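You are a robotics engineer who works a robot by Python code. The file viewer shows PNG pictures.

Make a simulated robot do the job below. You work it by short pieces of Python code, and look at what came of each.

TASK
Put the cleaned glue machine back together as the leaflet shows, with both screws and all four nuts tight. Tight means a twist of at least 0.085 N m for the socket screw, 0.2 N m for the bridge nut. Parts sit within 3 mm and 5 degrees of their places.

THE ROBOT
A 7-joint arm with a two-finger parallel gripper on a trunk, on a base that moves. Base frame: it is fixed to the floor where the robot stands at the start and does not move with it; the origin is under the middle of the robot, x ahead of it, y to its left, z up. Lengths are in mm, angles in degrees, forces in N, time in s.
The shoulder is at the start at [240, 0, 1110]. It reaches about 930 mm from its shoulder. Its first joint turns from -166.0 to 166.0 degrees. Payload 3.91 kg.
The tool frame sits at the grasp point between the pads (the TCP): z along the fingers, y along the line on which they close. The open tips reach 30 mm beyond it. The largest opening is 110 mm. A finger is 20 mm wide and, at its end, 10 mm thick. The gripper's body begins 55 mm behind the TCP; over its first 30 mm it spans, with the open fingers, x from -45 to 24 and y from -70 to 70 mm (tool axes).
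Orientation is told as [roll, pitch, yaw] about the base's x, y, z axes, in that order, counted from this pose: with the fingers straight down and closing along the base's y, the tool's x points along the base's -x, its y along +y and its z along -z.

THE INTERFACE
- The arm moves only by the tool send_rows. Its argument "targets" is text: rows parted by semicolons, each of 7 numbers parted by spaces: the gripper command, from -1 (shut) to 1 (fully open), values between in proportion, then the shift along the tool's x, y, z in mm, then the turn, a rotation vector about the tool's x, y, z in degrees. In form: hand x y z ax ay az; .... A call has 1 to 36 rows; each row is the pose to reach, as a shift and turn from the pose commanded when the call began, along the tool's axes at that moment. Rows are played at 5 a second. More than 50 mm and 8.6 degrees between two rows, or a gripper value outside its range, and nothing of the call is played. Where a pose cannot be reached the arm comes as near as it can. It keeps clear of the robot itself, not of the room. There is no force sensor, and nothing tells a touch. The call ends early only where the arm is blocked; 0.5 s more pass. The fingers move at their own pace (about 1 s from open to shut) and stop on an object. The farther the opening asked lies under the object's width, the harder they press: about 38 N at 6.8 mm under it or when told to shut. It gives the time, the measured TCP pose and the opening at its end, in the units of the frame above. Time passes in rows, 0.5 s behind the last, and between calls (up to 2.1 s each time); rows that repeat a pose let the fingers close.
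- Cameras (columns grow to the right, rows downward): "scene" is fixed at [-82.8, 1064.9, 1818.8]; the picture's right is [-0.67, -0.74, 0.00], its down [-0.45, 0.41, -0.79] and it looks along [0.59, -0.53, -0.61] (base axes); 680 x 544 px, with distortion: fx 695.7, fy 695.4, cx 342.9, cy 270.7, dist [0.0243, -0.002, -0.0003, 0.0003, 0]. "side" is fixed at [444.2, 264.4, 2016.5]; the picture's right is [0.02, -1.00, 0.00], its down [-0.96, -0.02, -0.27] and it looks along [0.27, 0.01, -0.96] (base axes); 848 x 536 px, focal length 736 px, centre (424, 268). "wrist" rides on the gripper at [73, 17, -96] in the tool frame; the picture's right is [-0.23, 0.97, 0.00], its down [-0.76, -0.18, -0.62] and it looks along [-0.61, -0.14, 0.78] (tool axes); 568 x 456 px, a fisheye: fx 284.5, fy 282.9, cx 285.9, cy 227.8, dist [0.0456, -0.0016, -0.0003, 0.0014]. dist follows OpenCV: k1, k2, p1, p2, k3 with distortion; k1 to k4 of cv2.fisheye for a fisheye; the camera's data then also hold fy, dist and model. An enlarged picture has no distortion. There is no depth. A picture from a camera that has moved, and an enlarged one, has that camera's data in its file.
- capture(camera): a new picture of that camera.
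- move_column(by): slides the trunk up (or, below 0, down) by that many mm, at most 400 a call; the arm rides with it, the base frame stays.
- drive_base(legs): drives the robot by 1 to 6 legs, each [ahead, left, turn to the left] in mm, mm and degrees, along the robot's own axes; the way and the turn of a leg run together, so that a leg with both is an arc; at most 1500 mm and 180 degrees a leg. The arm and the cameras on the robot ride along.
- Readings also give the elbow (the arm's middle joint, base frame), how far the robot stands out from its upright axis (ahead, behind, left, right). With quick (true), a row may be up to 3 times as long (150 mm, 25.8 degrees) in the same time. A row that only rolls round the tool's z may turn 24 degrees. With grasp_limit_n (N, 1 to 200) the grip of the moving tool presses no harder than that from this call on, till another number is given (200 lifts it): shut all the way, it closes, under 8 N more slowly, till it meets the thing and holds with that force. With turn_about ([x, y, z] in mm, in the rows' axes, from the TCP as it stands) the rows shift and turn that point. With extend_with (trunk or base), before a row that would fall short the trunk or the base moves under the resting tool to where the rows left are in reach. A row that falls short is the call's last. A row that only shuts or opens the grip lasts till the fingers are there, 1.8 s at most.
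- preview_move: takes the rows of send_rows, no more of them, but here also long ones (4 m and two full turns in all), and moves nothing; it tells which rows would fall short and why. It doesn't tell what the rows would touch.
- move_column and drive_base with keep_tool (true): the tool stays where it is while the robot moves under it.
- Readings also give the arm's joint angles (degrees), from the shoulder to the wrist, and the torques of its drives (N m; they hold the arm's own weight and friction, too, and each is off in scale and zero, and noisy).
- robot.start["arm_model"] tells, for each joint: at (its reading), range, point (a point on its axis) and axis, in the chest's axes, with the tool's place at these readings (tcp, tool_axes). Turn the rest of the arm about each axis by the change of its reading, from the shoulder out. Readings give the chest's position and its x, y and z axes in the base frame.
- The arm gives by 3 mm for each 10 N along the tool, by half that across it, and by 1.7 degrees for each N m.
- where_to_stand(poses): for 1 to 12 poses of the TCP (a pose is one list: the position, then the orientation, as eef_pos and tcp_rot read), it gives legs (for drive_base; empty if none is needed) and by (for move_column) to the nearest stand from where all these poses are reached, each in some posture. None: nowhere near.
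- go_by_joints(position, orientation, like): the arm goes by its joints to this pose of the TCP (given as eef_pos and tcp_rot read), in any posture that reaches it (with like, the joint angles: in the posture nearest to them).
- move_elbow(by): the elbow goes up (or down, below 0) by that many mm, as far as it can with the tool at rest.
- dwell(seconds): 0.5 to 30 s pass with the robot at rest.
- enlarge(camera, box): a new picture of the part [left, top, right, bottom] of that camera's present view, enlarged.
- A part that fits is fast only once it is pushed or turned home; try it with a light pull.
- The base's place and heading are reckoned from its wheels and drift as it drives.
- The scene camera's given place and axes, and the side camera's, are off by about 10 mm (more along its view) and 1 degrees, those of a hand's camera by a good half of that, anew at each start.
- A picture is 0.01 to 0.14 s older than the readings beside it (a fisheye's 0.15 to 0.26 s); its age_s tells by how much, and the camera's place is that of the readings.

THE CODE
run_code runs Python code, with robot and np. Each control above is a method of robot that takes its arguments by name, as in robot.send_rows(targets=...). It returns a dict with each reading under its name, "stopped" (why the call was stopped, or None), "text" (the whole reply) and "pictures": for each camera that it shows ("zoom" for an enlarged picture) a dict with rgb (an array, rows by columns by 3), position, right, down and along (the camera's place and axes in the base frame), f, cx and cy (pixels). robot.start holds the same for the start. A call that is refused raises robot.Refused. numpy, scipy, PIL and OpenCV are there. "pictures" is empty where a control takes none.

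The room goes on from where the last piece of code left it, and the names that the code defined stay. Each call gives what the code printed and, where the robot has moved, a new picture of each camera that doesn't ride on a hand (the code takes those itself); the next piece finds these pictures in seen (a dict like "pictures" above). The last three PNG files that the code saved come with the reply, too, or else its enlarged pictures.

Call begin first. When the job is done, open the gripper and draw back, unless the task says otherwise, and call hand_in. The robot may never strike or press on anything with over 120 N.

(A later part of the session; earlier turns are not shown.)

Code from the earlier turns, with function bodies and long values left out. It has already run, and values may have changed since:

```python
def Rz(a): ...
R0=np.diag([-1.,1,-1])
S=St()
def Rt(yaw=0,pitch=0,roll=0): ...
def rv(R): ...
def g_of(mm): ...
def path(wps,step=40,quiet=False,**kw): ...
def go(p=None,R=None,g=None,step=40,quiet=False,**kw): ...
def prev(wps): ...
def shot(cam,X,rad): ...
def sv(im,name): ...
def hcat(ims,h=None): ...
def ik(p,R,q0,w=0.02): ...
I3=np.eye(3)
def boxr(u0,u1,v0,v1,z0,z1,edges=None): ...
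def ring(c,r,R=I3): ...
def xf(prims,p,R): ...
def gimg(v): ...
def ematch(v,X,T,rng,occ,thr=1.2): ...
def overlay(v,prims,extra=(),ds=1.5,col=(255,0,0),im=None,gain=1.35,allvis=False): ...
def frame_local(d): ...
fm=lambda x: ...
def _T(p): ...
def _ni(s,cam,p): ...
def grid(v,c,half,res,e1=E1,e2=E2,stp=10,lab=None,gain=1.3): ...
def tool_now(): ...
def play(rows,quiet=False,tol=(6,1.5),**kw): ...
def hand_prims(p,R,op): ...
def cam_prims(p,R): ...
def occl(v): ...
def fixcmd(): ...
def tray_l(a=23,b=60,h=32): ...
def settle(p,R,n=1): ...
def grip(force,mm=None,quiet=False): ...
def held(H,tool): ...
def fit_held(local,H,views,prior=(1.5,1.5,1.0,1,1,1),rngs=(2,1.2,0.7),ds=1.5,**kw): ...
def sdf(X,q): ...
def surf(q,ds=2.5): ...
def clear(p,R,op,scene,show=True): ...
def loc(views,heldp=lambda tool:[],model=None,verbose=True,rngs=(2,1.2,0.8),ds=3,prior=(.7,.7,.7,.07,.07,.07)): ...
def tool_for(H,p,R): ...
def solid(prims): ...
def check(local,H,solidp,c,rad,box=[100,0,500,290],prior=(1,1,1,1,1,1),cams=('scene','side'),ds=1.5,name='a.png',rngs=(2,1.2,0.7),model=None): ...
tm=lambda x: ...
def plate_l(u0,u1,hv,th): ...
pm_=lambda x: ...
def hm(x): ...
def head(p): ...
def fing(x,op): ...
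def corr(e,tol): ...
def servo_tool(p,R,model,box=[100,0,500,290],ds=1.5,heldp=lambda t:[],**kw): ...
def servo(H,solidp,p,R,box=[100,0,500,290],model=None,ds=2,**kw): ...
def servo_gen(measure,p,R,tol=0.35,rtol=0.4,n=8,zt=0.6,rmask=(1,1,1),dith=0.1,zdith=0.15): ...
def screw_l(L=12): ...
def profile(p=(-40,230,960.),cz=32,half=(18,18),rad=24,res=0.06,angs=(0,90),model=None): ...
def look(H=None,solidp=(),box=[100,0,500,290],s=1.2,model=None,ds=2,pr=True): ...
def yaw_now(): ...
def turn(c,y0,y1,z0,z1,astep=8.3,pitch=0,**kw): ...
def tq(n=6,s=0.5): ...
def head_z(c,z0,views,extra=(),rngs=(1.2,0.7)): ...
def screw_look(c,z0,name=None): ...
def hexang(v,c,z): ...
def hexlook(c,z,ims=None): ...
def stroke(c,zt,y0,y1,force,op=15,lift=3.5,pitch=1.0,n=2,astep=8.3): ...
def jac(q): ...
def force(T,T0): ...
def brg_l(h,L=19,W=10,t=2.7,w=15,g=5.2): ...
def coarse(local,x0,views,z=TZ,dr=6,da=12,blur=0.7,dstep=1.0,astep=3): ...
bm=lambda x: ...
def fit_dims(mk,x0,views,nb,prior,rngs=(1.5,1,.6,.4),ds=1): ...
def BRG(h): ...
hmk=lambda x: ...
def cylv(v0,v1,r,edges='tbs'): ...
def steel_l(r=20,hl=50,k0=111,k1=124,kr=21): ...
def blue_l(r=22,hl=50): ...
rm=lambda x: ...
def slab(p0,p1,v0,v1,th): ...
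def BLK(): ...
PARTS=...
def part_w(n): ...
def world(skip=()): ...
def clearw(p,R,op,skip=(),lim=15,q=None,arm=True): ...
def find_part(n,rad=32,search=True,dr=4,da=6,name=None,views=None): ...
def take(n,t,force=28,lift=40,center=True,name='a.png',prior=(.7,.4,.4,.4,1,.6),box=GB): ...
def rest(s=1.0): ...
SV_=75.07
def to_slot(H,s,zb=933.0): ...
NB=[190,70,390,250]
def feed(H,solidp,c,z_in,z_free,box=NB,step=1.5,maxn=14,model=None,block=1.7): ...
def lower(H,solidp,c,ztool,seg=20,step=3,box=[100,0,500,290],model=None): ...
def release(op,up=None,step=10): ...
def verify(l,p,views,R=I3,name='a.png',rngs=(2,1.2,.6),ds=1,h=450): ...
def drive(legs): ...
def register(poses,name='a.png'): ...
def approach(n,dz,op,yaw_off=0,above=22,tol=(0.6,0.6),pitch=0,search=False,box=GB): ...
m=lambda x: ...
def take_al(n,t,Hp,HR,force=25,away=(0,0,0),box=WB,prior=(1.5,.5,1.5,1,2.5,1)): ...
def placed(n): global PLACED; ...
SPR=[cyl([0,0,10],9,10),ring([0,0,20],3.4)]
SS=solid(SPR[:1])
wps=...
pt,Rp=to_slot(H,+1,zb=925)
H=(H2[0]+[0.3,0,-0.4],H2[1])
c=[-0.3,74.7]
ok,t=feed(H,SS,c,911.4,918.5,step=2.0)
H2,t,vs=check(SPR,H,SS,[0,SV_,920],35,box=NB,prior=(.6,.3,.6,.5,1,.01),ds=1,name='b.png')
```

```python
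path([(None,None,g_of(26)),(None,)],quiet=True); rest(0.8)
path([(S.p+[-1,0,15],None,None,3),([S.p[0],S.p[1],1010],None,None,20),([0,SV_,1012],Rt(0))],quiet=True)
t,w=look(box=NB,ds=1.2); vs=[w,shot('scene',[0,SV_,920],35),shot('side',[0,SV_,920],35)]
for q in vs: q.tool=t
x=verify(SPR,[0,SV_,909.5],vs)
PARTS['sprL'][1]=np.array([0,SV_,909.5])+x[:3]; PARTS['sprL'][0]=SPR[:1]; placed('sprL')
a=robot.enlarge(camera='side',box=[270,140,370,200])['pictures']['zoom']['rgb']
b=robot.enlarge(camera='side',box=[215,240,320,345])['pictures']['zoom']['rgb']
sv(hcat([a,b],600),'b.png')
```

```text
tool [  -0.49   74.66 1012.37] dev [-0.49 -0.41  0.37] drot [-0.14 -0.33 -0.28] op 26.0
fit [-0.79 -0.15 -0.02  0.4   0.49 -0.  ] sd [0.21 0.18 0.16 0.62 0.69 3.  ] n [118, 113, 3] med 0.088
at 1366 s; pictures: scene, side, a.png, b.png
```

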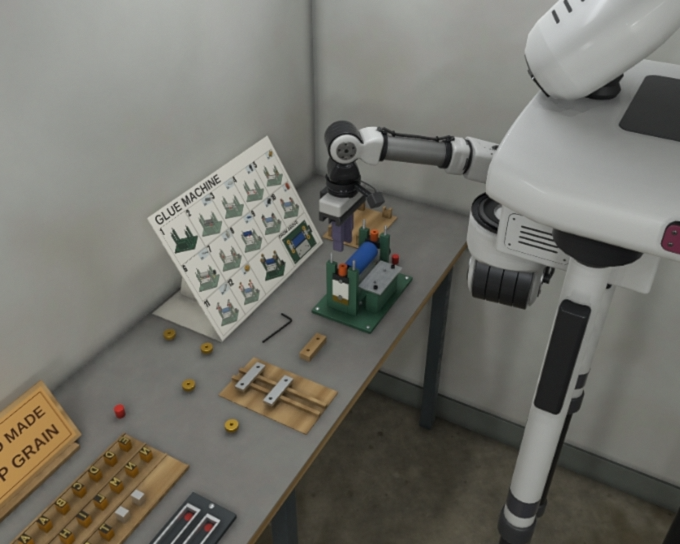

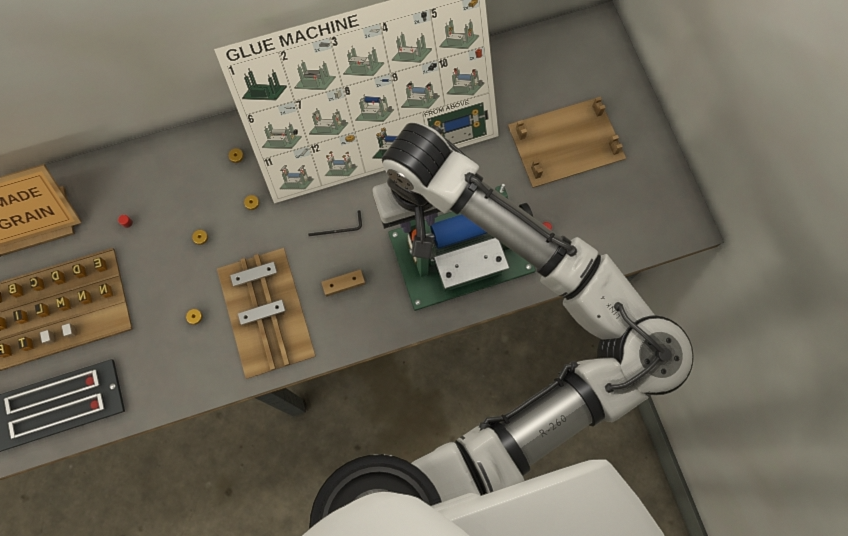

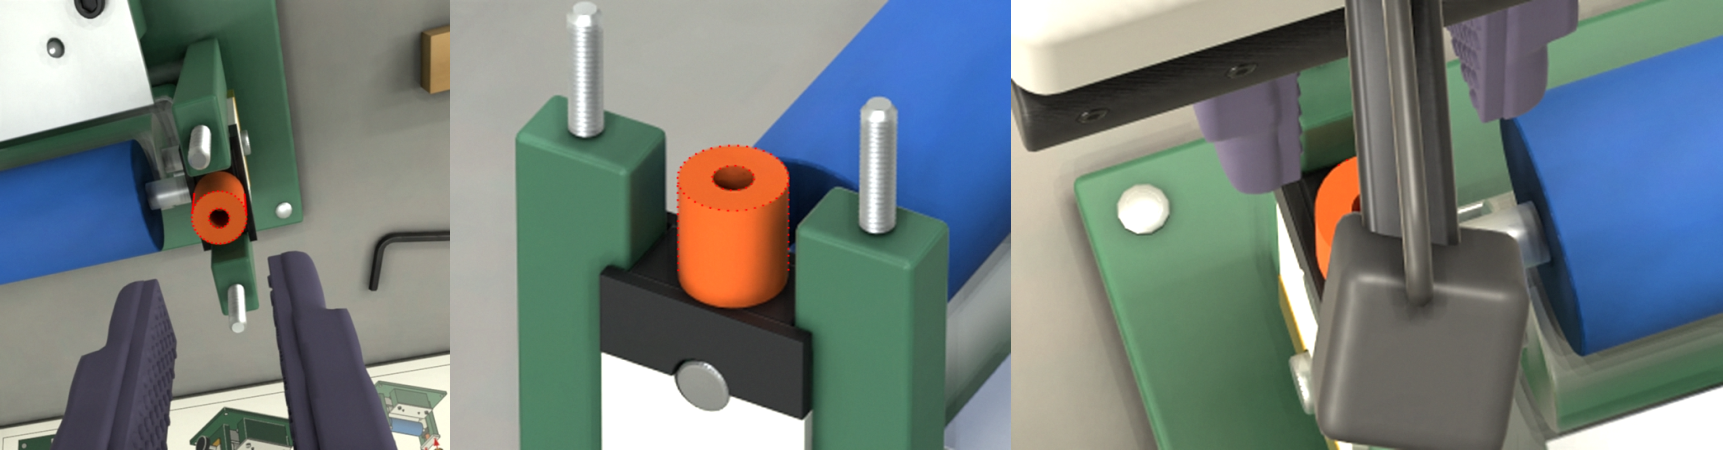

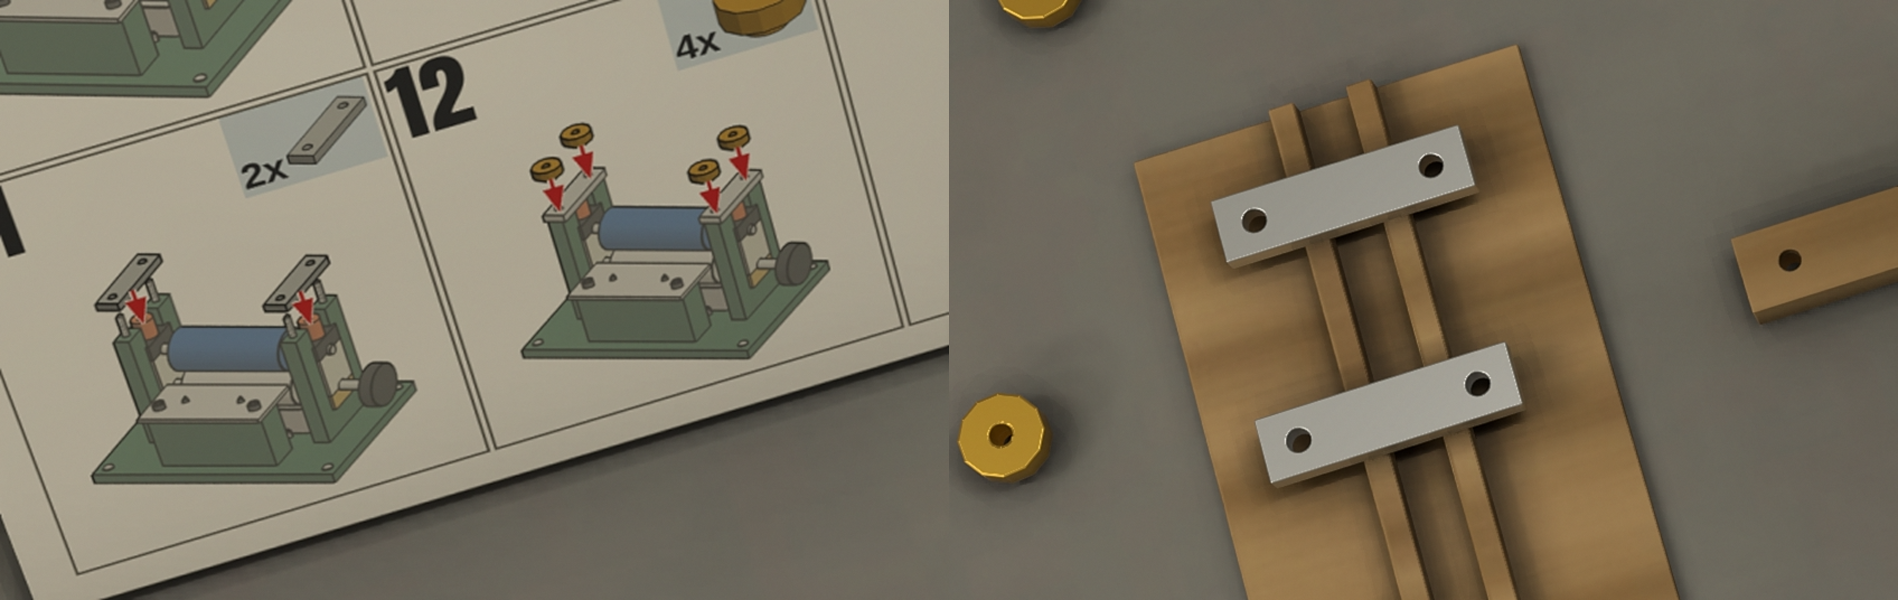

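```python
def BRD_(a=38,b=10,h=8,r=3.6,s=27): return [boxr(-a,a,-b,b,0,h),ring([s,0,h],r),ring([-s,0,h],r)]
BRD=BRD_()
PARTS['br1']=[BRD,np.array([-13.78,354.3,812.5]),90.]; PARTS['br2']=[BRD,np.array([54.6,350.2,812.5]),90.]
l,p,y=PARTS['br2']
clearw(p+[0,0,31.8],Rt(90),32,['br2'],lim=20,q=ik(p+[0,0,31.8],Rt(90),np.array([47,72,-98,124,71,-94,-13.]))[0])
wps=[([40,150,1030],Rt(20),g_of(32)),([60,300,1000],Rt(70)),([p[0],p[1],960],Rt(90)),([p[0],p[1],885],None,None,25)]
prev(wps+[(p+[0,0,31.8],)]); path(wps); rest(1.2)
vs=[shot('wrist',p+[0,0,4],50),shot('scene',p+[0,0,4],50),shot('side',p+[0,0,4],50)]
vs[0].pose()
for q in vs: q.tool=vs[0].tool
find_part('br2',views=vs[:1],search=False)
sv(hcat([overlay(q,part_w('br2'),ds=1.5,gain=1.3) for q in vs],500),'a.png')
```

```text
clear {'tipA/table': 15.5, 'tipA/rack': -7.2, 'tipB/table': 15.5, 'tipB/rack': -7.2} [ 44  73 -96 112  72 -91 -21]
every row is in reach
t1370 cmd [ 54.6 350.2 885. ] dev [ 0.46 -2.27 -0.56] drot [-0.1   0.2  -0.13] open 32.0 q [ 43  82 -96 113  80 -88 -19] elb [ -95.   21. 1105.]
fit [ 54.52 350.99  89.79] sd [0.06 0.09 0.14] n [327] med 0.173
at 1371 s; pictures: scene, side, a.png
```

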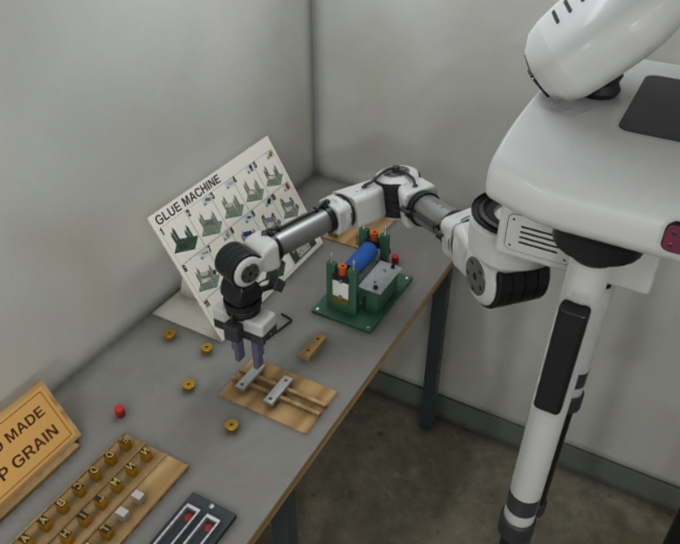

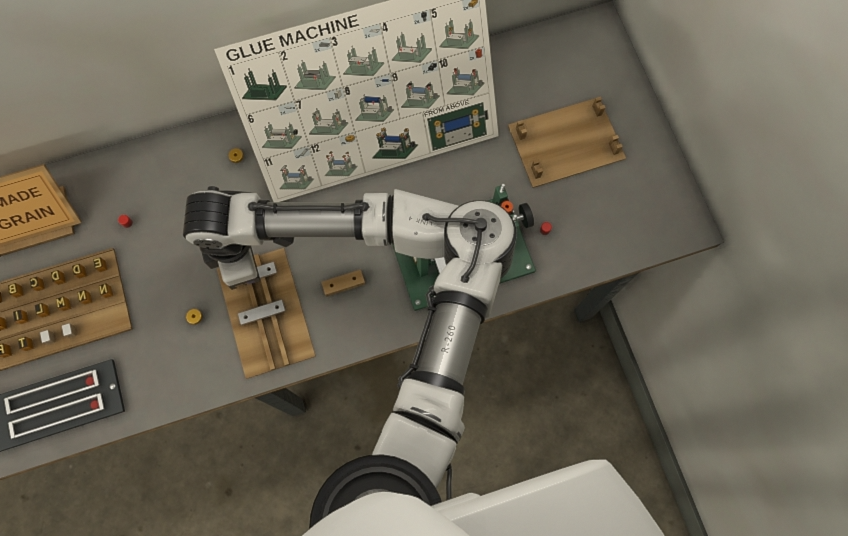

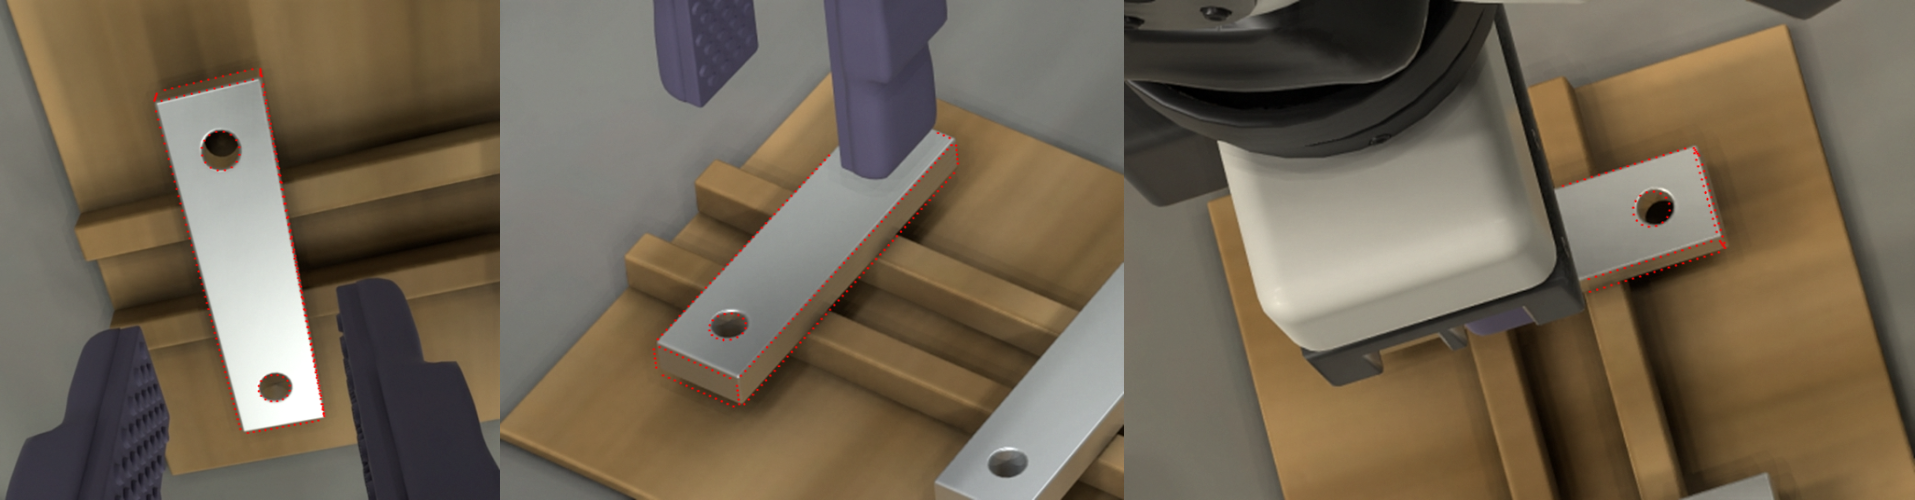

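```python
V=[vs[0]]
p=PARTS['br2'][1]
for yy,dd in [(50,(0,0,880)),(130,(0,0,880)),(90,(0,-25,875))]:
    go([p[0]+dd[0],p[1]+dd[1],dd[2]],Rt(yy),quiet=True); rest(1.3); w=shot('wrist',p+[0,0,4],48); w.pose(); V.append(w)
mk=lambda x:xf(BRD_(x[4],x[5],x[6],x[7],x[8]),np.array([x[0],x[1],x[3]-x[6]]),Rz(x[2]))
x=fit_dims(mk,[p[0],p[1],89.8,820.5,38,10,8,3.6,27],V,9,[3,3,2,1.5,1,1,1,.5,.02])
print(x)
sv(hcat([overlay(q,mk(x),ds=1.5,gain=1.1) for q in V],480),'a.png')
```

```text
fit [ 54.34 350.34  90.02 819.67  37.79   9.75   8.27   3.69  27.    -0.02  -0.69  -0.18   0.25   0.27  -0.04  -0.07   0.34   0.23  -0.14   0.16   0.13] sd [0.5  0.53 0.06 0.53 0.12 0.04 0.28 0.06 0.02 0.5  0.51 0.4  0.52 0.51 0.46 0.52 0.5  0.41 0.5  0.52 0.4 ] n [344, 266, 310, 351] med 0.065
[ 54.34 350.34  90.02 819.67  37.79   9.75   8.27   3.69  27.  ]
at 1379 s; pictures: scene, side, a.png
```

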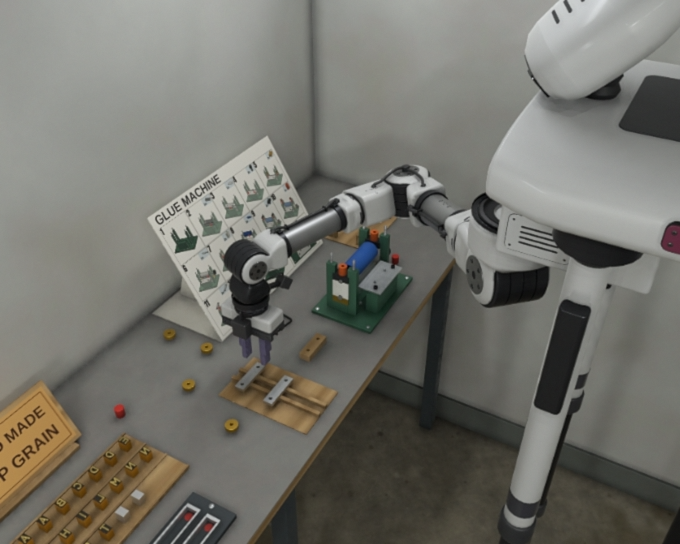

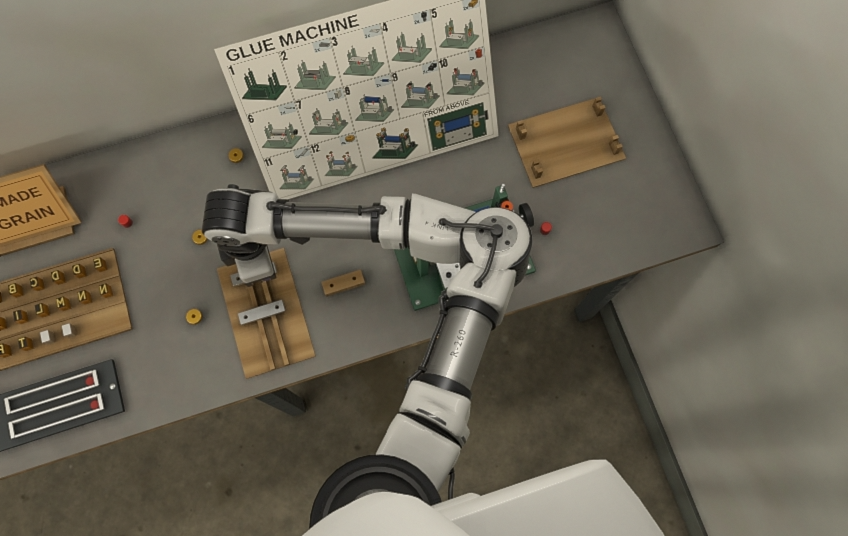

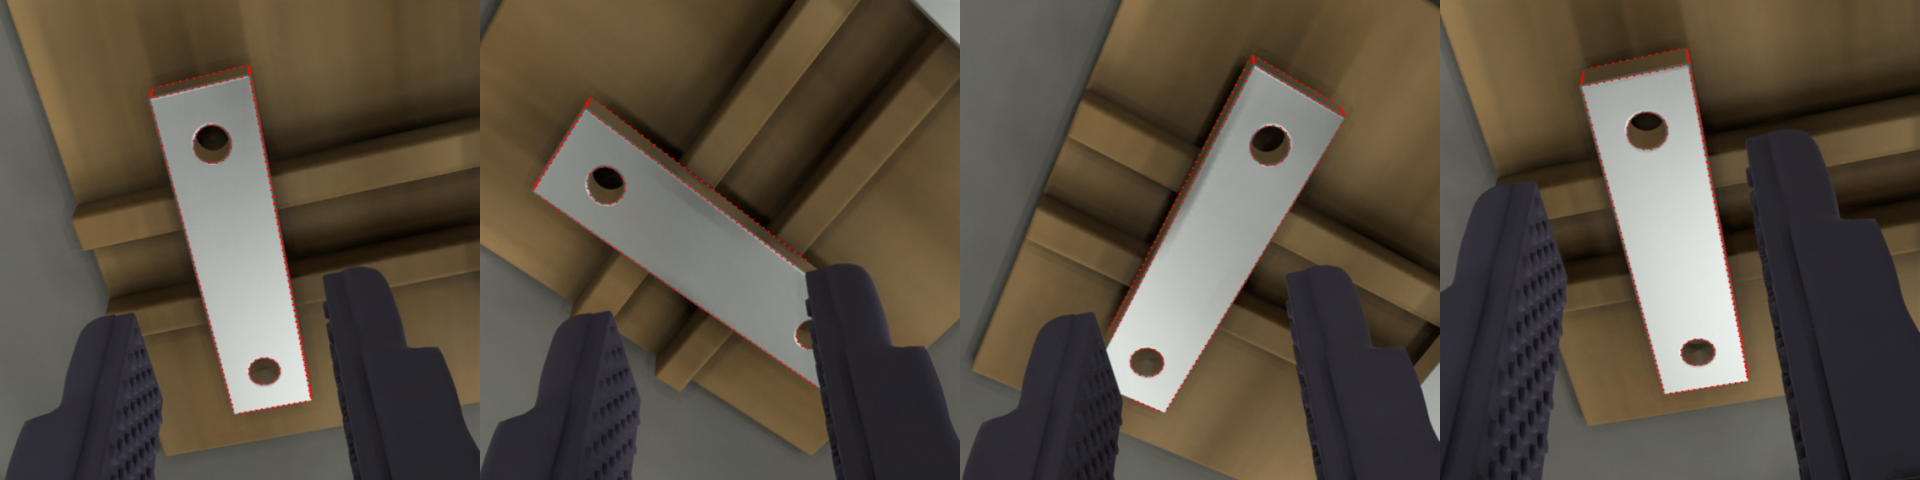

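```python
BRD=BRD_(37.8,9.75,8.1,3.7,27)
for n in ('br1','br2'): PARTS[n][0]=BRD; PARTS[n][1][2]=811.9
PARTS['br2'][1][:2]=x[:2]; PARTS['br2'][2]=x[2]
BB=[195,70,385,260]
t,w=approach('br2',32.2,32,box=BB,above=18)
sv(hcat([overlay(w,part_w('br2'),ds=1.5,gain=1.1),overlay(shot('scene',PARTS['br2'][1]+[0,0,6],40),part_w('br2'))],560),'b.png')
```

```text
clear {'tipA/rack': -7.4, 'tipB/rack': -7.4} [  43   79 -100  112   76  -85  -19]
fit [ 54.53 350.34  89.85] sd [0.05 0.15 0.13] n [277] med 0.096
  err [ 0.91 -0.54 -0.35] [-0.13 -0.03 -0.22]
  err [-0.44 -0.16 -0.36] [-0.16 -0.01  0.29]
at 1385 s; pictures: scene, side, b.png
```

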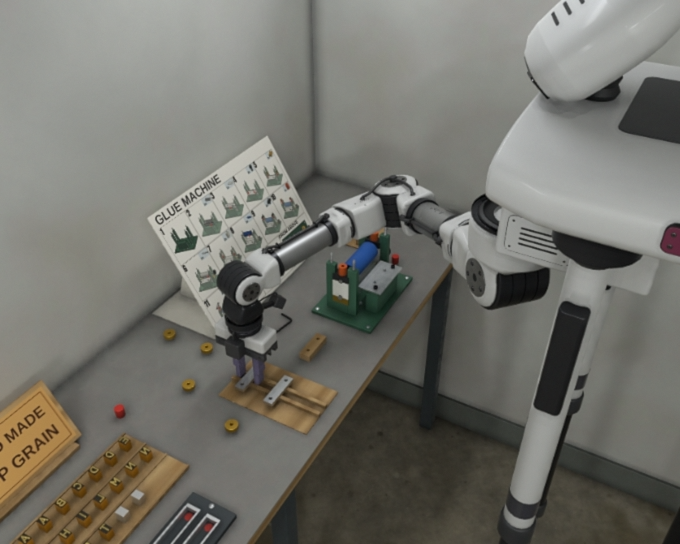

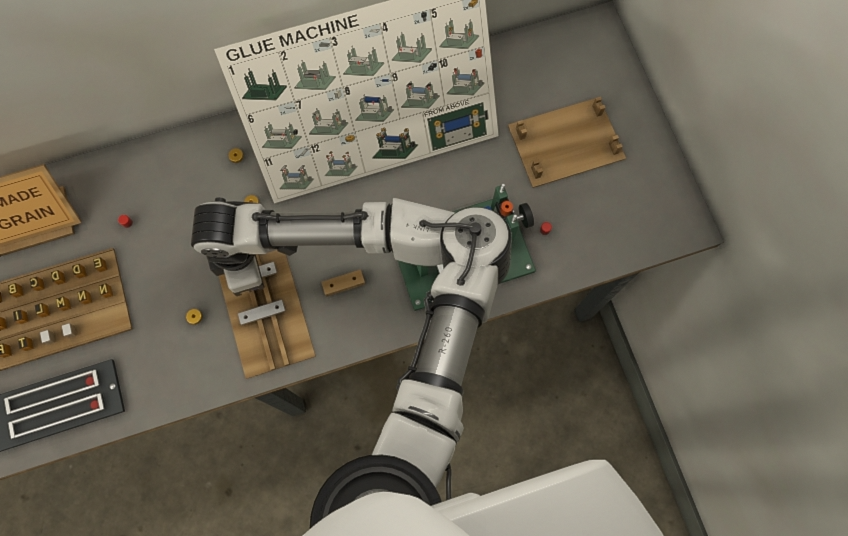

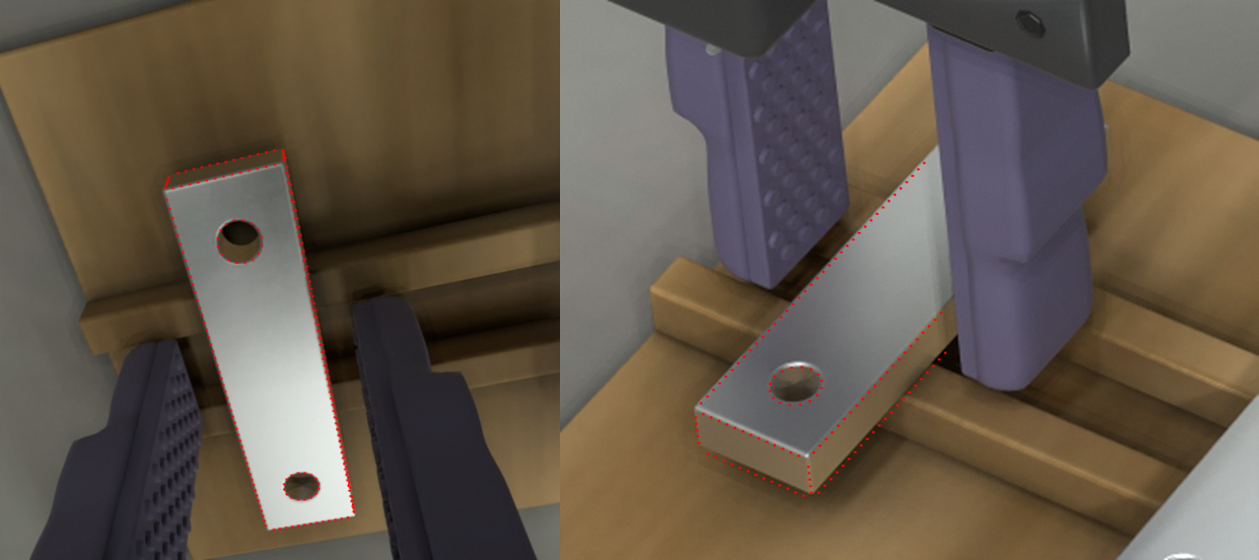

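```python
H=take('br2',t,force=28,box=BB,lift=50)
SD=solid(BRD[:1])
pt,Rp=tool_for(H,[0,-SV_,959],I3)
wps=[([S.p[0],S.p[1],960],None,None,25),([60,280,1020],Rt(70)),([50,120,1030],Rt(20)),([pt[0],pt[1],1025],Rp),(pt+[0,0,6],None,None,12)]
prev(wps); path(wps)
t,w=servo(H,SD,[0,-SV_,959],I3,box=[170,50,410,270],tol=0.6,rtol=0.5,zt=1.0,ds=1.2)
H2,t,vs=check(BRD,H,SD,[0,-SV_,952],50,box=[170,50,410,270],prior=(.6,.3,.6,.5,1,.5),ds=1,name='b.png')
print(H[0],H2[0])
```

```text
opening 19.3
fit [ 0.58  0.37  0.05  0.02  0.18 -0.23] sd [0.17 0.08 0.3  0.37 0.33 0.12] n [277] med 0.045
H [ 0.25  0.   32.56] -> [-0.33  0.37 32.52] part rot [-0.    0.1  89.57]
every row is in reach
t1397 cmd [ -0.52 -75.44 997.52] dev [ 0.3   1.85 -0.78] drot [0.11 0.14 0.12] open 19.3 q [  91   82  -78  106   85 -103   13] elb [-354. -120. 1120.]
  err [ 0.43 -1.05 -4.77] [-0.17 -0.14 -0.15]
  err [-0.1  -0.24 -0.61] [0.25 0.15 0.26]
fit [-0.46  0.01 -0.34  0.    0.01  0.01] sd [0.33 0.24 0.6  0.06 0.07 0.07] n [54] med 0.128
fit [-0.52 -0.02  0.27  0.1   0.17 -0.34] sd [0.09 0.08 0.1  0.34 0.17 0.14] n [223, 265, 64] med 0.15
tool [ -0.02 -75.04 991.95] dev [ 0.15  1.36 -0.79] part [  0.06 -74.83 959.71] [-0.16  0.04 -0.63]
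[-0.33  0.37 32.52] [ 0.19  0.36 32.24]
at 1400 s; pictures: scene, side, a.png, b.png
```

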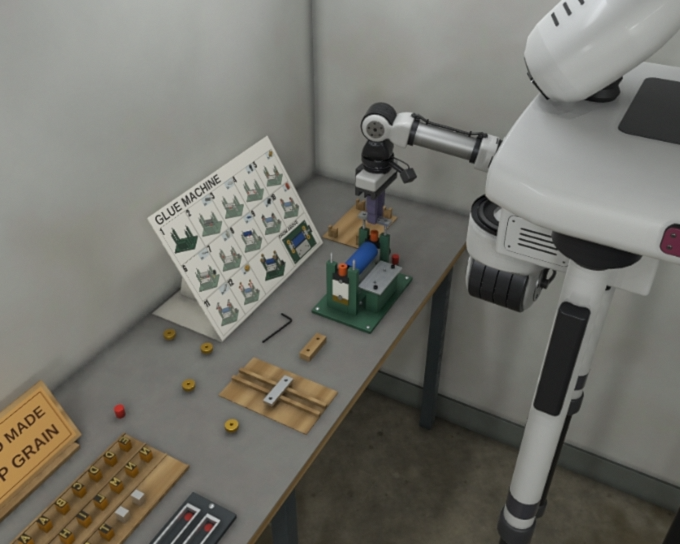

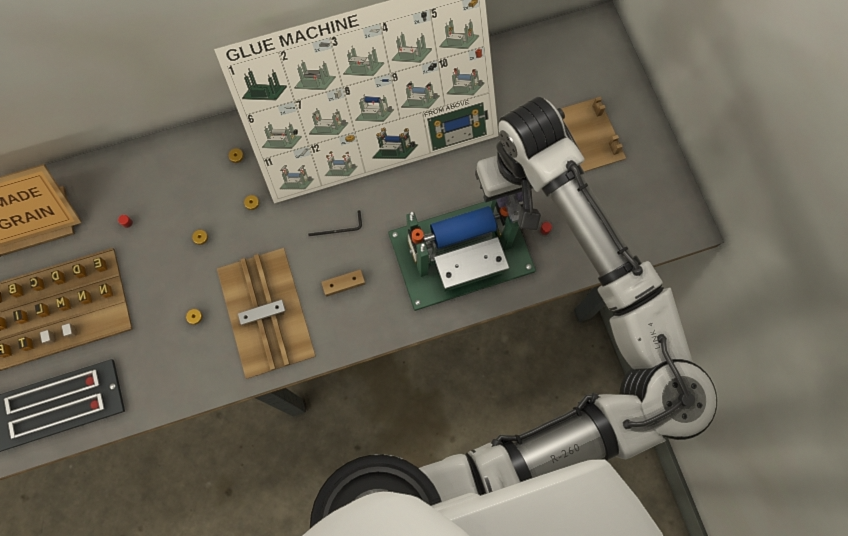

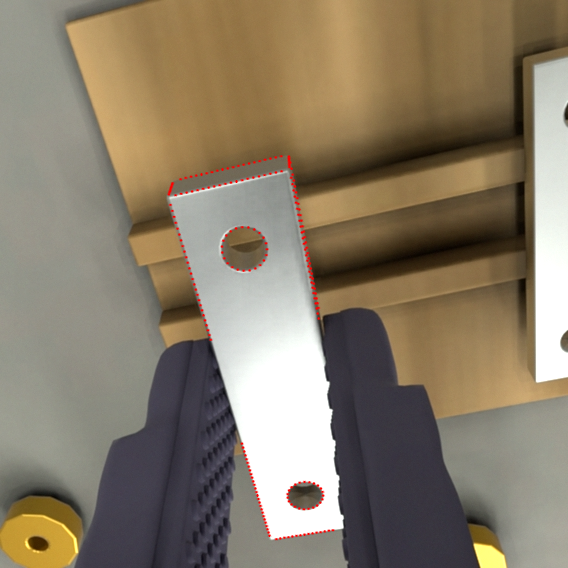

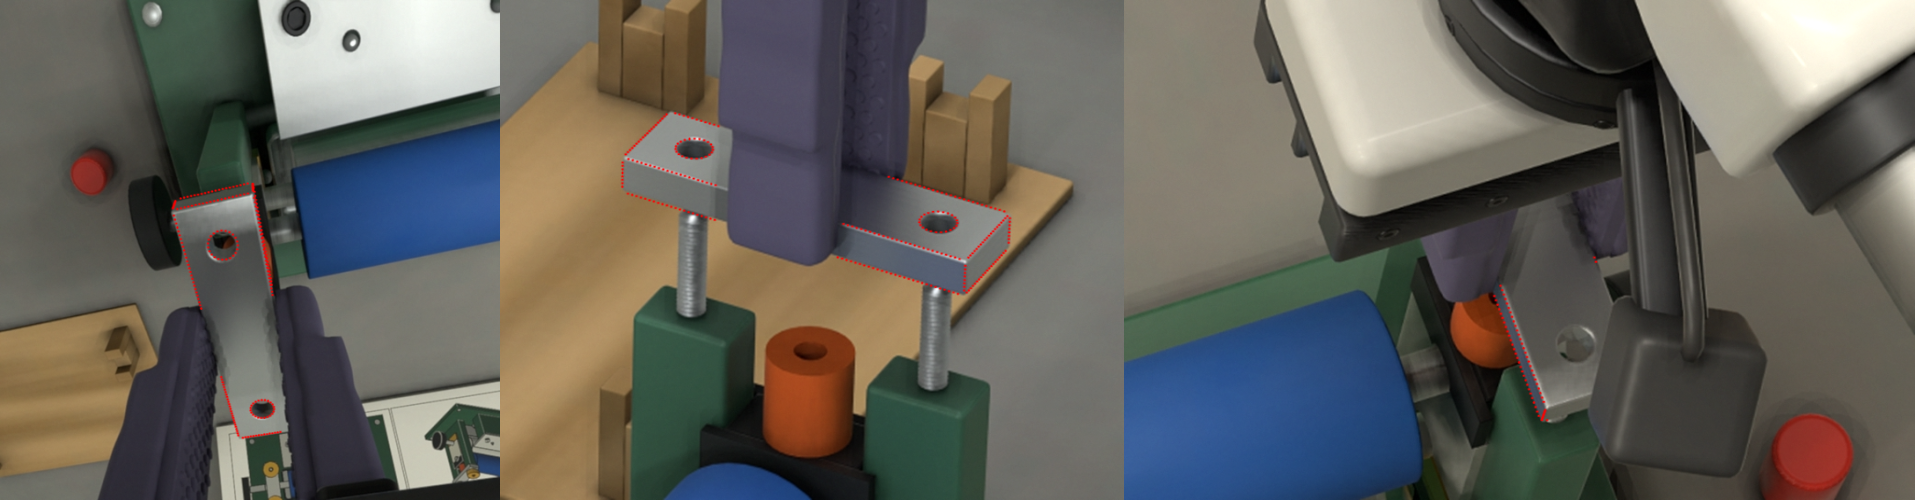

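```python
WIDE=[130,0,480,290]
H2,t,vs=check(BRD,H2,SD,[0,-SV_,952],50,box=WIDE,prior=(.6,.3,.6,.5,1,.5),ds=1,name=None); H=H2; print(H[0])
t,w=servo(H,SD,[0,-SV_,956],I3,box=WIDE,tol=0.4,rtol=0.4,zt=1.0,ds=1.5)
ok,t=feed(H,SD,[0,-SV_],948,954.3,box=WIDE); print(ok)
if ok: ok,t=lower(H,SD,[0,-SV_],932+H[0][2],seg=9,step=2,box=WIDE)
H2,t,vs=check(BRD,H,SD,[0,-SV_,940],50,box=WIDE,prior=(.6,.3,.6,.5,1,.5),ds=1,name='b.png')
```

```text
fit [-0.67 -0.15  0.13 -0.    0.04 -0.04] sd [0.19 0.2  0.24 0.05 0.05 0.04] n [280] med 0.157
fit [ 0.23  0.02 -0.56  0.1   0.12 -0.22] sd [0.09 0.08 0.09 0.34 0.16 0.15] n [222, 266, 65] med 0.157
tool [ -0.24 -75.2  992.43] dev [-0.06  1.19 -0.32] part [  0.06 -74.99 959.62] [-0.06  0.18 -0.89]
[-0.03  0.37 32.8 ]
  err [ 0.17 -0.19 -3.42] [ 0.07 -0.14  0.96]
  err [-0.01  0.11  0.62] [-0.14  0.29 -0.01]
  part [ -0.36  -1.54 954.67] lag 0.78 rot [ 0.16 -0.31  0.  ]
  part [ -0.75  -0.64 953.08] lag 0.3 rot [ 0.18 -0.3   0.  ]
  part [ -0.35  -0.3  951.32] lag 0.05 rot [ 0.32 -0.23 -0.07]
  part [  0.14  -0.3  949.91] lag 0.13 rot [ 0.21 -0.29 -0.01]
  part [  0.38  -0.33 948.85] lag 0.57 rot [ 0.3  -0.15 -0.09]
  part [  0.31  -0.22 947.66] lag 0.89 rot [ 0.16 -0.29 -0.02]
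True
tool [ -0.16 -75.74 971.15] dev [-0.11 -0.13 -0.17] drot [ 0.11 -0.25 -0.27] part [  0.38 -75.36 938.36] op 19.3
tool [ -0.89 -75.67 965.1 ] dev [-0.66 -0.2   0.12] drot [ 0.05 -0.28 -0.28] part [ -0.34 -75.32 932.3 ] op 19.3
fit [-0.09 -0.39  0.38  0.01  0.03 -0.01] sd [0.16 0.12 0.24 0.05 0.05 0.04] n [261] med 0.149
fit [ 0.16 -0.05  0.28  0.24 -0.31  0.23] sd [0.08 0.08 0.1  0.35 0.16 0.15] n [204, 242, 67] med 0.094
tool [ -0.78 -75.65 965.27] dev [-0.54 -0.19  0.3 ] part [ -0.07 -75.36 932.76] [ 0.38 -0.58  0.22]
at 1418 s; pictures: scene, side, b.png
```

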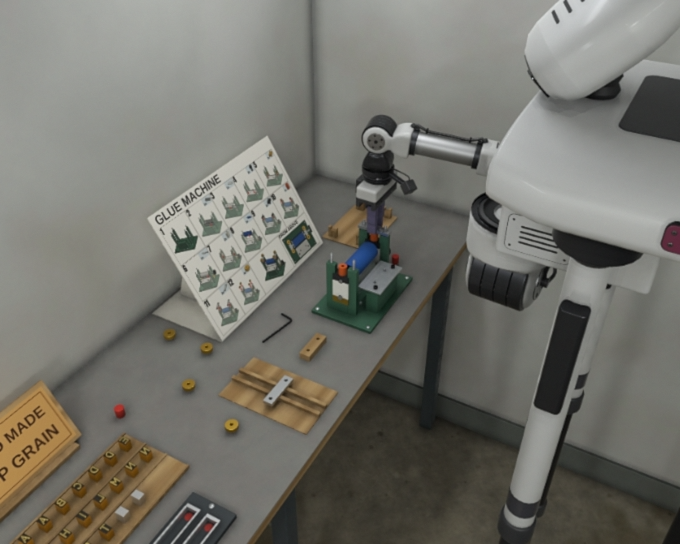

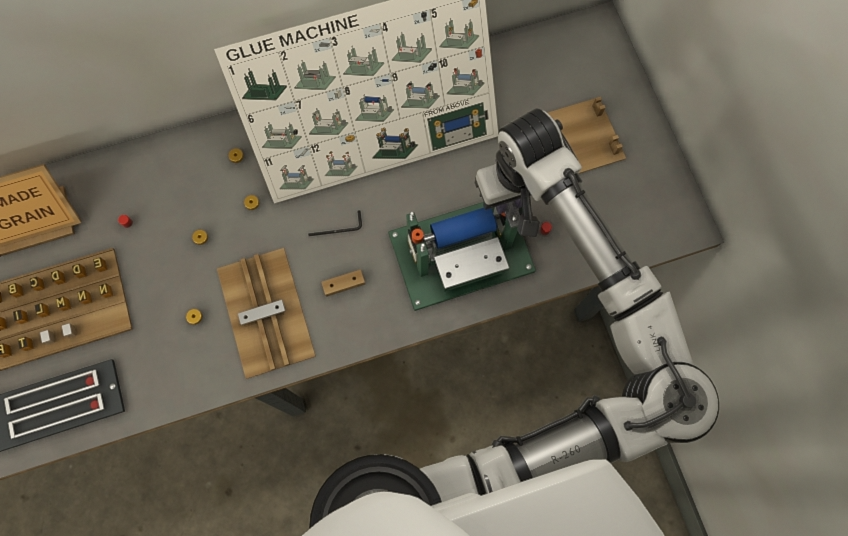

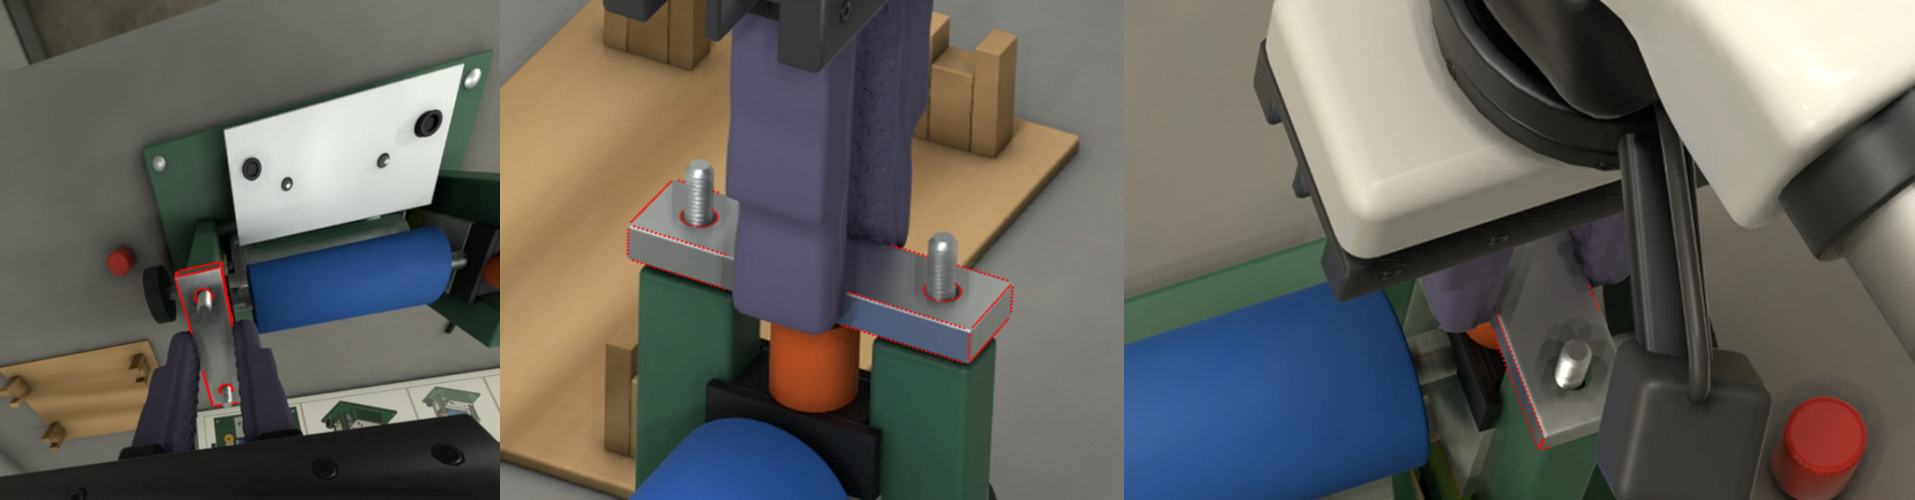

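```python
H=H2
for d in (2.8,1.3):
    go(S.p+[0,0.1,-d],step=1.2,quiet=True); t,w=look(H,SD,box=WIDE,ds=1.5); print(S.last['joint torques'])
path([(None,None,g_of(30)),(None,)],quiet=True); rest(0.8)
path([(S.p+[0,0,12],None,None,3),([S.p[0],S.p[1],1015],None,None,20)],quiet=True)
PARTS['br2'][1]=np.array([0,-SV_,929.3]); PARTS['br2'][2]=0
t,w=look((np.zeros(3),I3),[],box=WIDE,ds=1.5); vs=[w,shot('scene',[0,-SV_,935],50),shot('side',[0,-SV_,935],50)]
for q in vs: q.tool=t
x=verify(BRD,[0,-SV_,929.3],vs,name='b.png')
PARTS['br2'][1]=np.array([0,-SV_,929.3])+x[:3]; PARTS['br2'][0]=BRD[:1]; placed('br2')
l,p,y=PARTS['br1']
wps=[([40,60,1030],Rt(10),g_of(32)),([50,180,1030],Rt(40)),([30,320,1000],Rt(80)),([p[0],p[1],960],Rt(90)),([p[0],p[1],885],None,None,25)]
prev(wps+[(p+[0,0,31.8],)]); clearw(p+[0,0,31.8],Rt(90),32,['br1'],lim=30,q=ik(p+[0,0,31.8],Rt(90),np.array([47,80,-98,124,78,-88,-13.]))[0])
```

```text
tool [ -1.27 -75.87 962.07] dev [-1.04 -0.5  -0.1 ] drot [ 0.22 -0.06 -0.33] part [ -0.69 -75.47 929.55] op 19.3
[0.86, 15.71, 8.45, -0.25, -0.61, 0.0, -0.06]
tool [ -1.21 -75.77 961.76] dev [-0.98 -0.51  0.89] drot [ 0.11  0.15 -0.32] part [ -0.75 -75.44 929.25] op 19.3
[0.74, 14.17, 6.92, 0.78, -0.16, -0.24, -0.02]
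tool [  -0.95  -76.69 1013.77] dev [-0.72 -1.43 -1.23] drot [ 0.08  0.08 -0.29] part [  -0.95  -76.69 1013.77] op 30.0
fit [-0.66 -0.56 -0.14 -0.98  0.1   0.18] sd [0.07 0.06 0.08 0.33 0.16 0.11] n [309, 327, 167] med 0.108
every row is in reach
clear {'tipA/table': 14.9, 'tipA/rack': -7.8, 'fingA/rack': 22.7, 'tipB/table': 14.9, 'tipB/rack': -7.8, 'fingB/rack': 22.7} [  46   78 -103  124   73  -87  -10]
at 1427 s; pictures: scene, side, b.png
```

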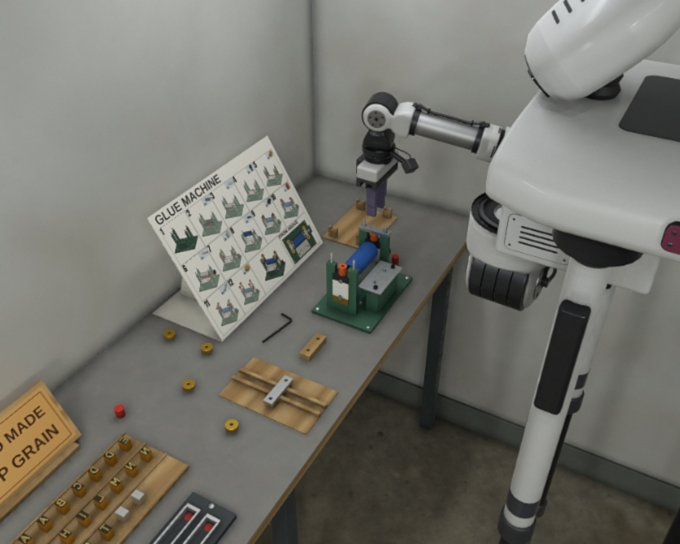

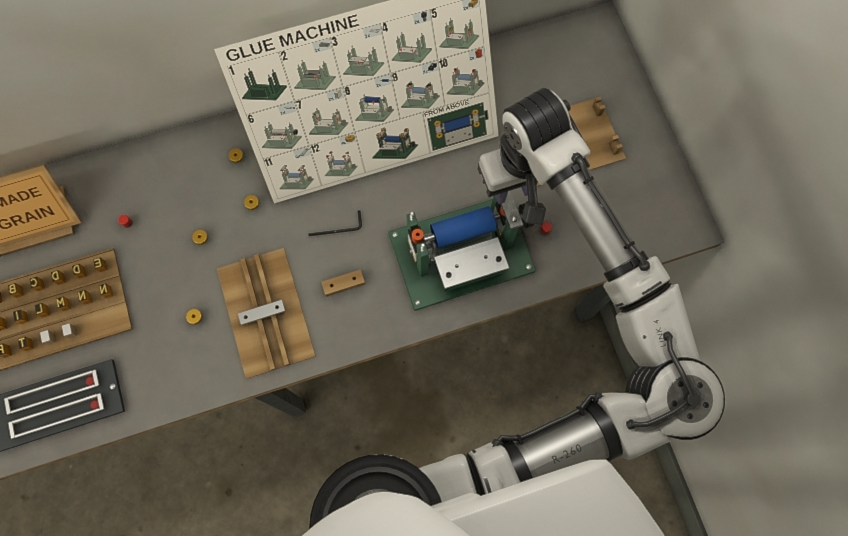

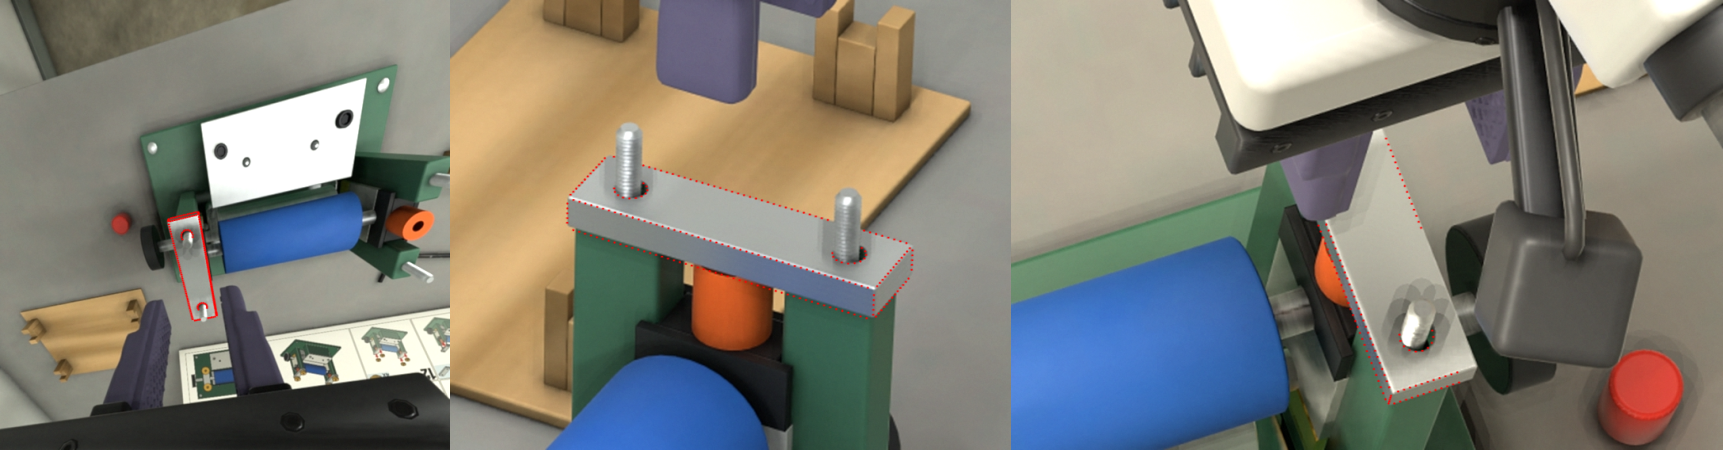

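```python
path(wps)
t,w=approach('br1',32.2,32,box=BB,above=18)
H=take('br1',t,force=28,box=BB,lift=50)
pt,Rp=tool_for(H,[0,SV_,959],I3)
wps=[([S.p[0],S.p[1],960],None,None,25),([40,280,1020],Rt(70)),([40,160,1030],Rt(30)),([pt[0],pt[1],1025],Rp),(pt+[0,0,6],None,None,12)]
prev(wps); path(wps)
WIDEL=[100,0,450,290]
t,w=servo(H,SD,[0,SV_,959],I3,box=WIDEL,tol=0.6,rtol=0.5,zt=1.0,ds=1.5)
H2,t,vs=check(BRD,H,SD,[0,SV_,952],50,box=WIDEL,prior=(.6,.3,.6,.5,1,.5),ds=1,name='b.png')
print(H[0],H2[0])
```

```text
t1431 cmd [-13.78 354.3  885.  ] dev [-0.25  0.33  1.04] drot [-0.1  -0.    0.17] open 32.5 q [ 46  81 -98 126  78 -89 -10] elb [-107.    4. 1105.]
clear {'tipA/rack': -7.4, 'tipB/rack': -7.4} [  46   79 -103  124   73  -86  -10]
fit [-14.18 354.07  89.84] sd [0.05 0.16 0.13] n [275] med 0.087
  err [-0.13  0.3   0.43] [-0.09  0.07  0.24]
opening 19.3
fit [ 0.03  0.32 -0.02  0.    0.09 -0.04] sd [0.17 0.08 0.3  0.37 0.33 0.13] n [276] med 0.063
H [-0.25  0.   31.77] -> [-0.28  0.32 31.79] part rot [-0.06  0.23 89.84]
every row is in reach
t1446 cmd [ -0.38  74.79 996.79] dev [-0.86  0.49 -0.95] drot [0.07 0.17 0.06] open 19.3 q [ 84  89 -83 122  93 -97  38] elb [-306. -119. 1160.]
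  err [ 0.62  0.14 -5.08] [-0.08 -0.13  0.02]
  err [ 0.4   0.15 -0.38] [-0.08 -0.14  0.01]
fit [-0.02 -0.49 -0.15  0.01 -0.01 -0.06] sd [0.19 0.2  0.23 0.06 0.05 0.04] n [298] med 0.187
fit [-0.61  0.    0.09  0.3   0.21 -0.29] sd [0.1  0.09 0.11 0.37 0.17 0.16] n [224, 247, 1] med 0.174
tool [ -0.68  74.86 991.35] dev [-0.85 -0.11 -0.35] part [ -0.98  75.17 959.66] [ 0.34  0.34 -0.32]
[-0.28  0.32 31.79] [ 0.32  0.32 31.69]
at 1450 s; pictures: scene, side, a.png, b.png
```

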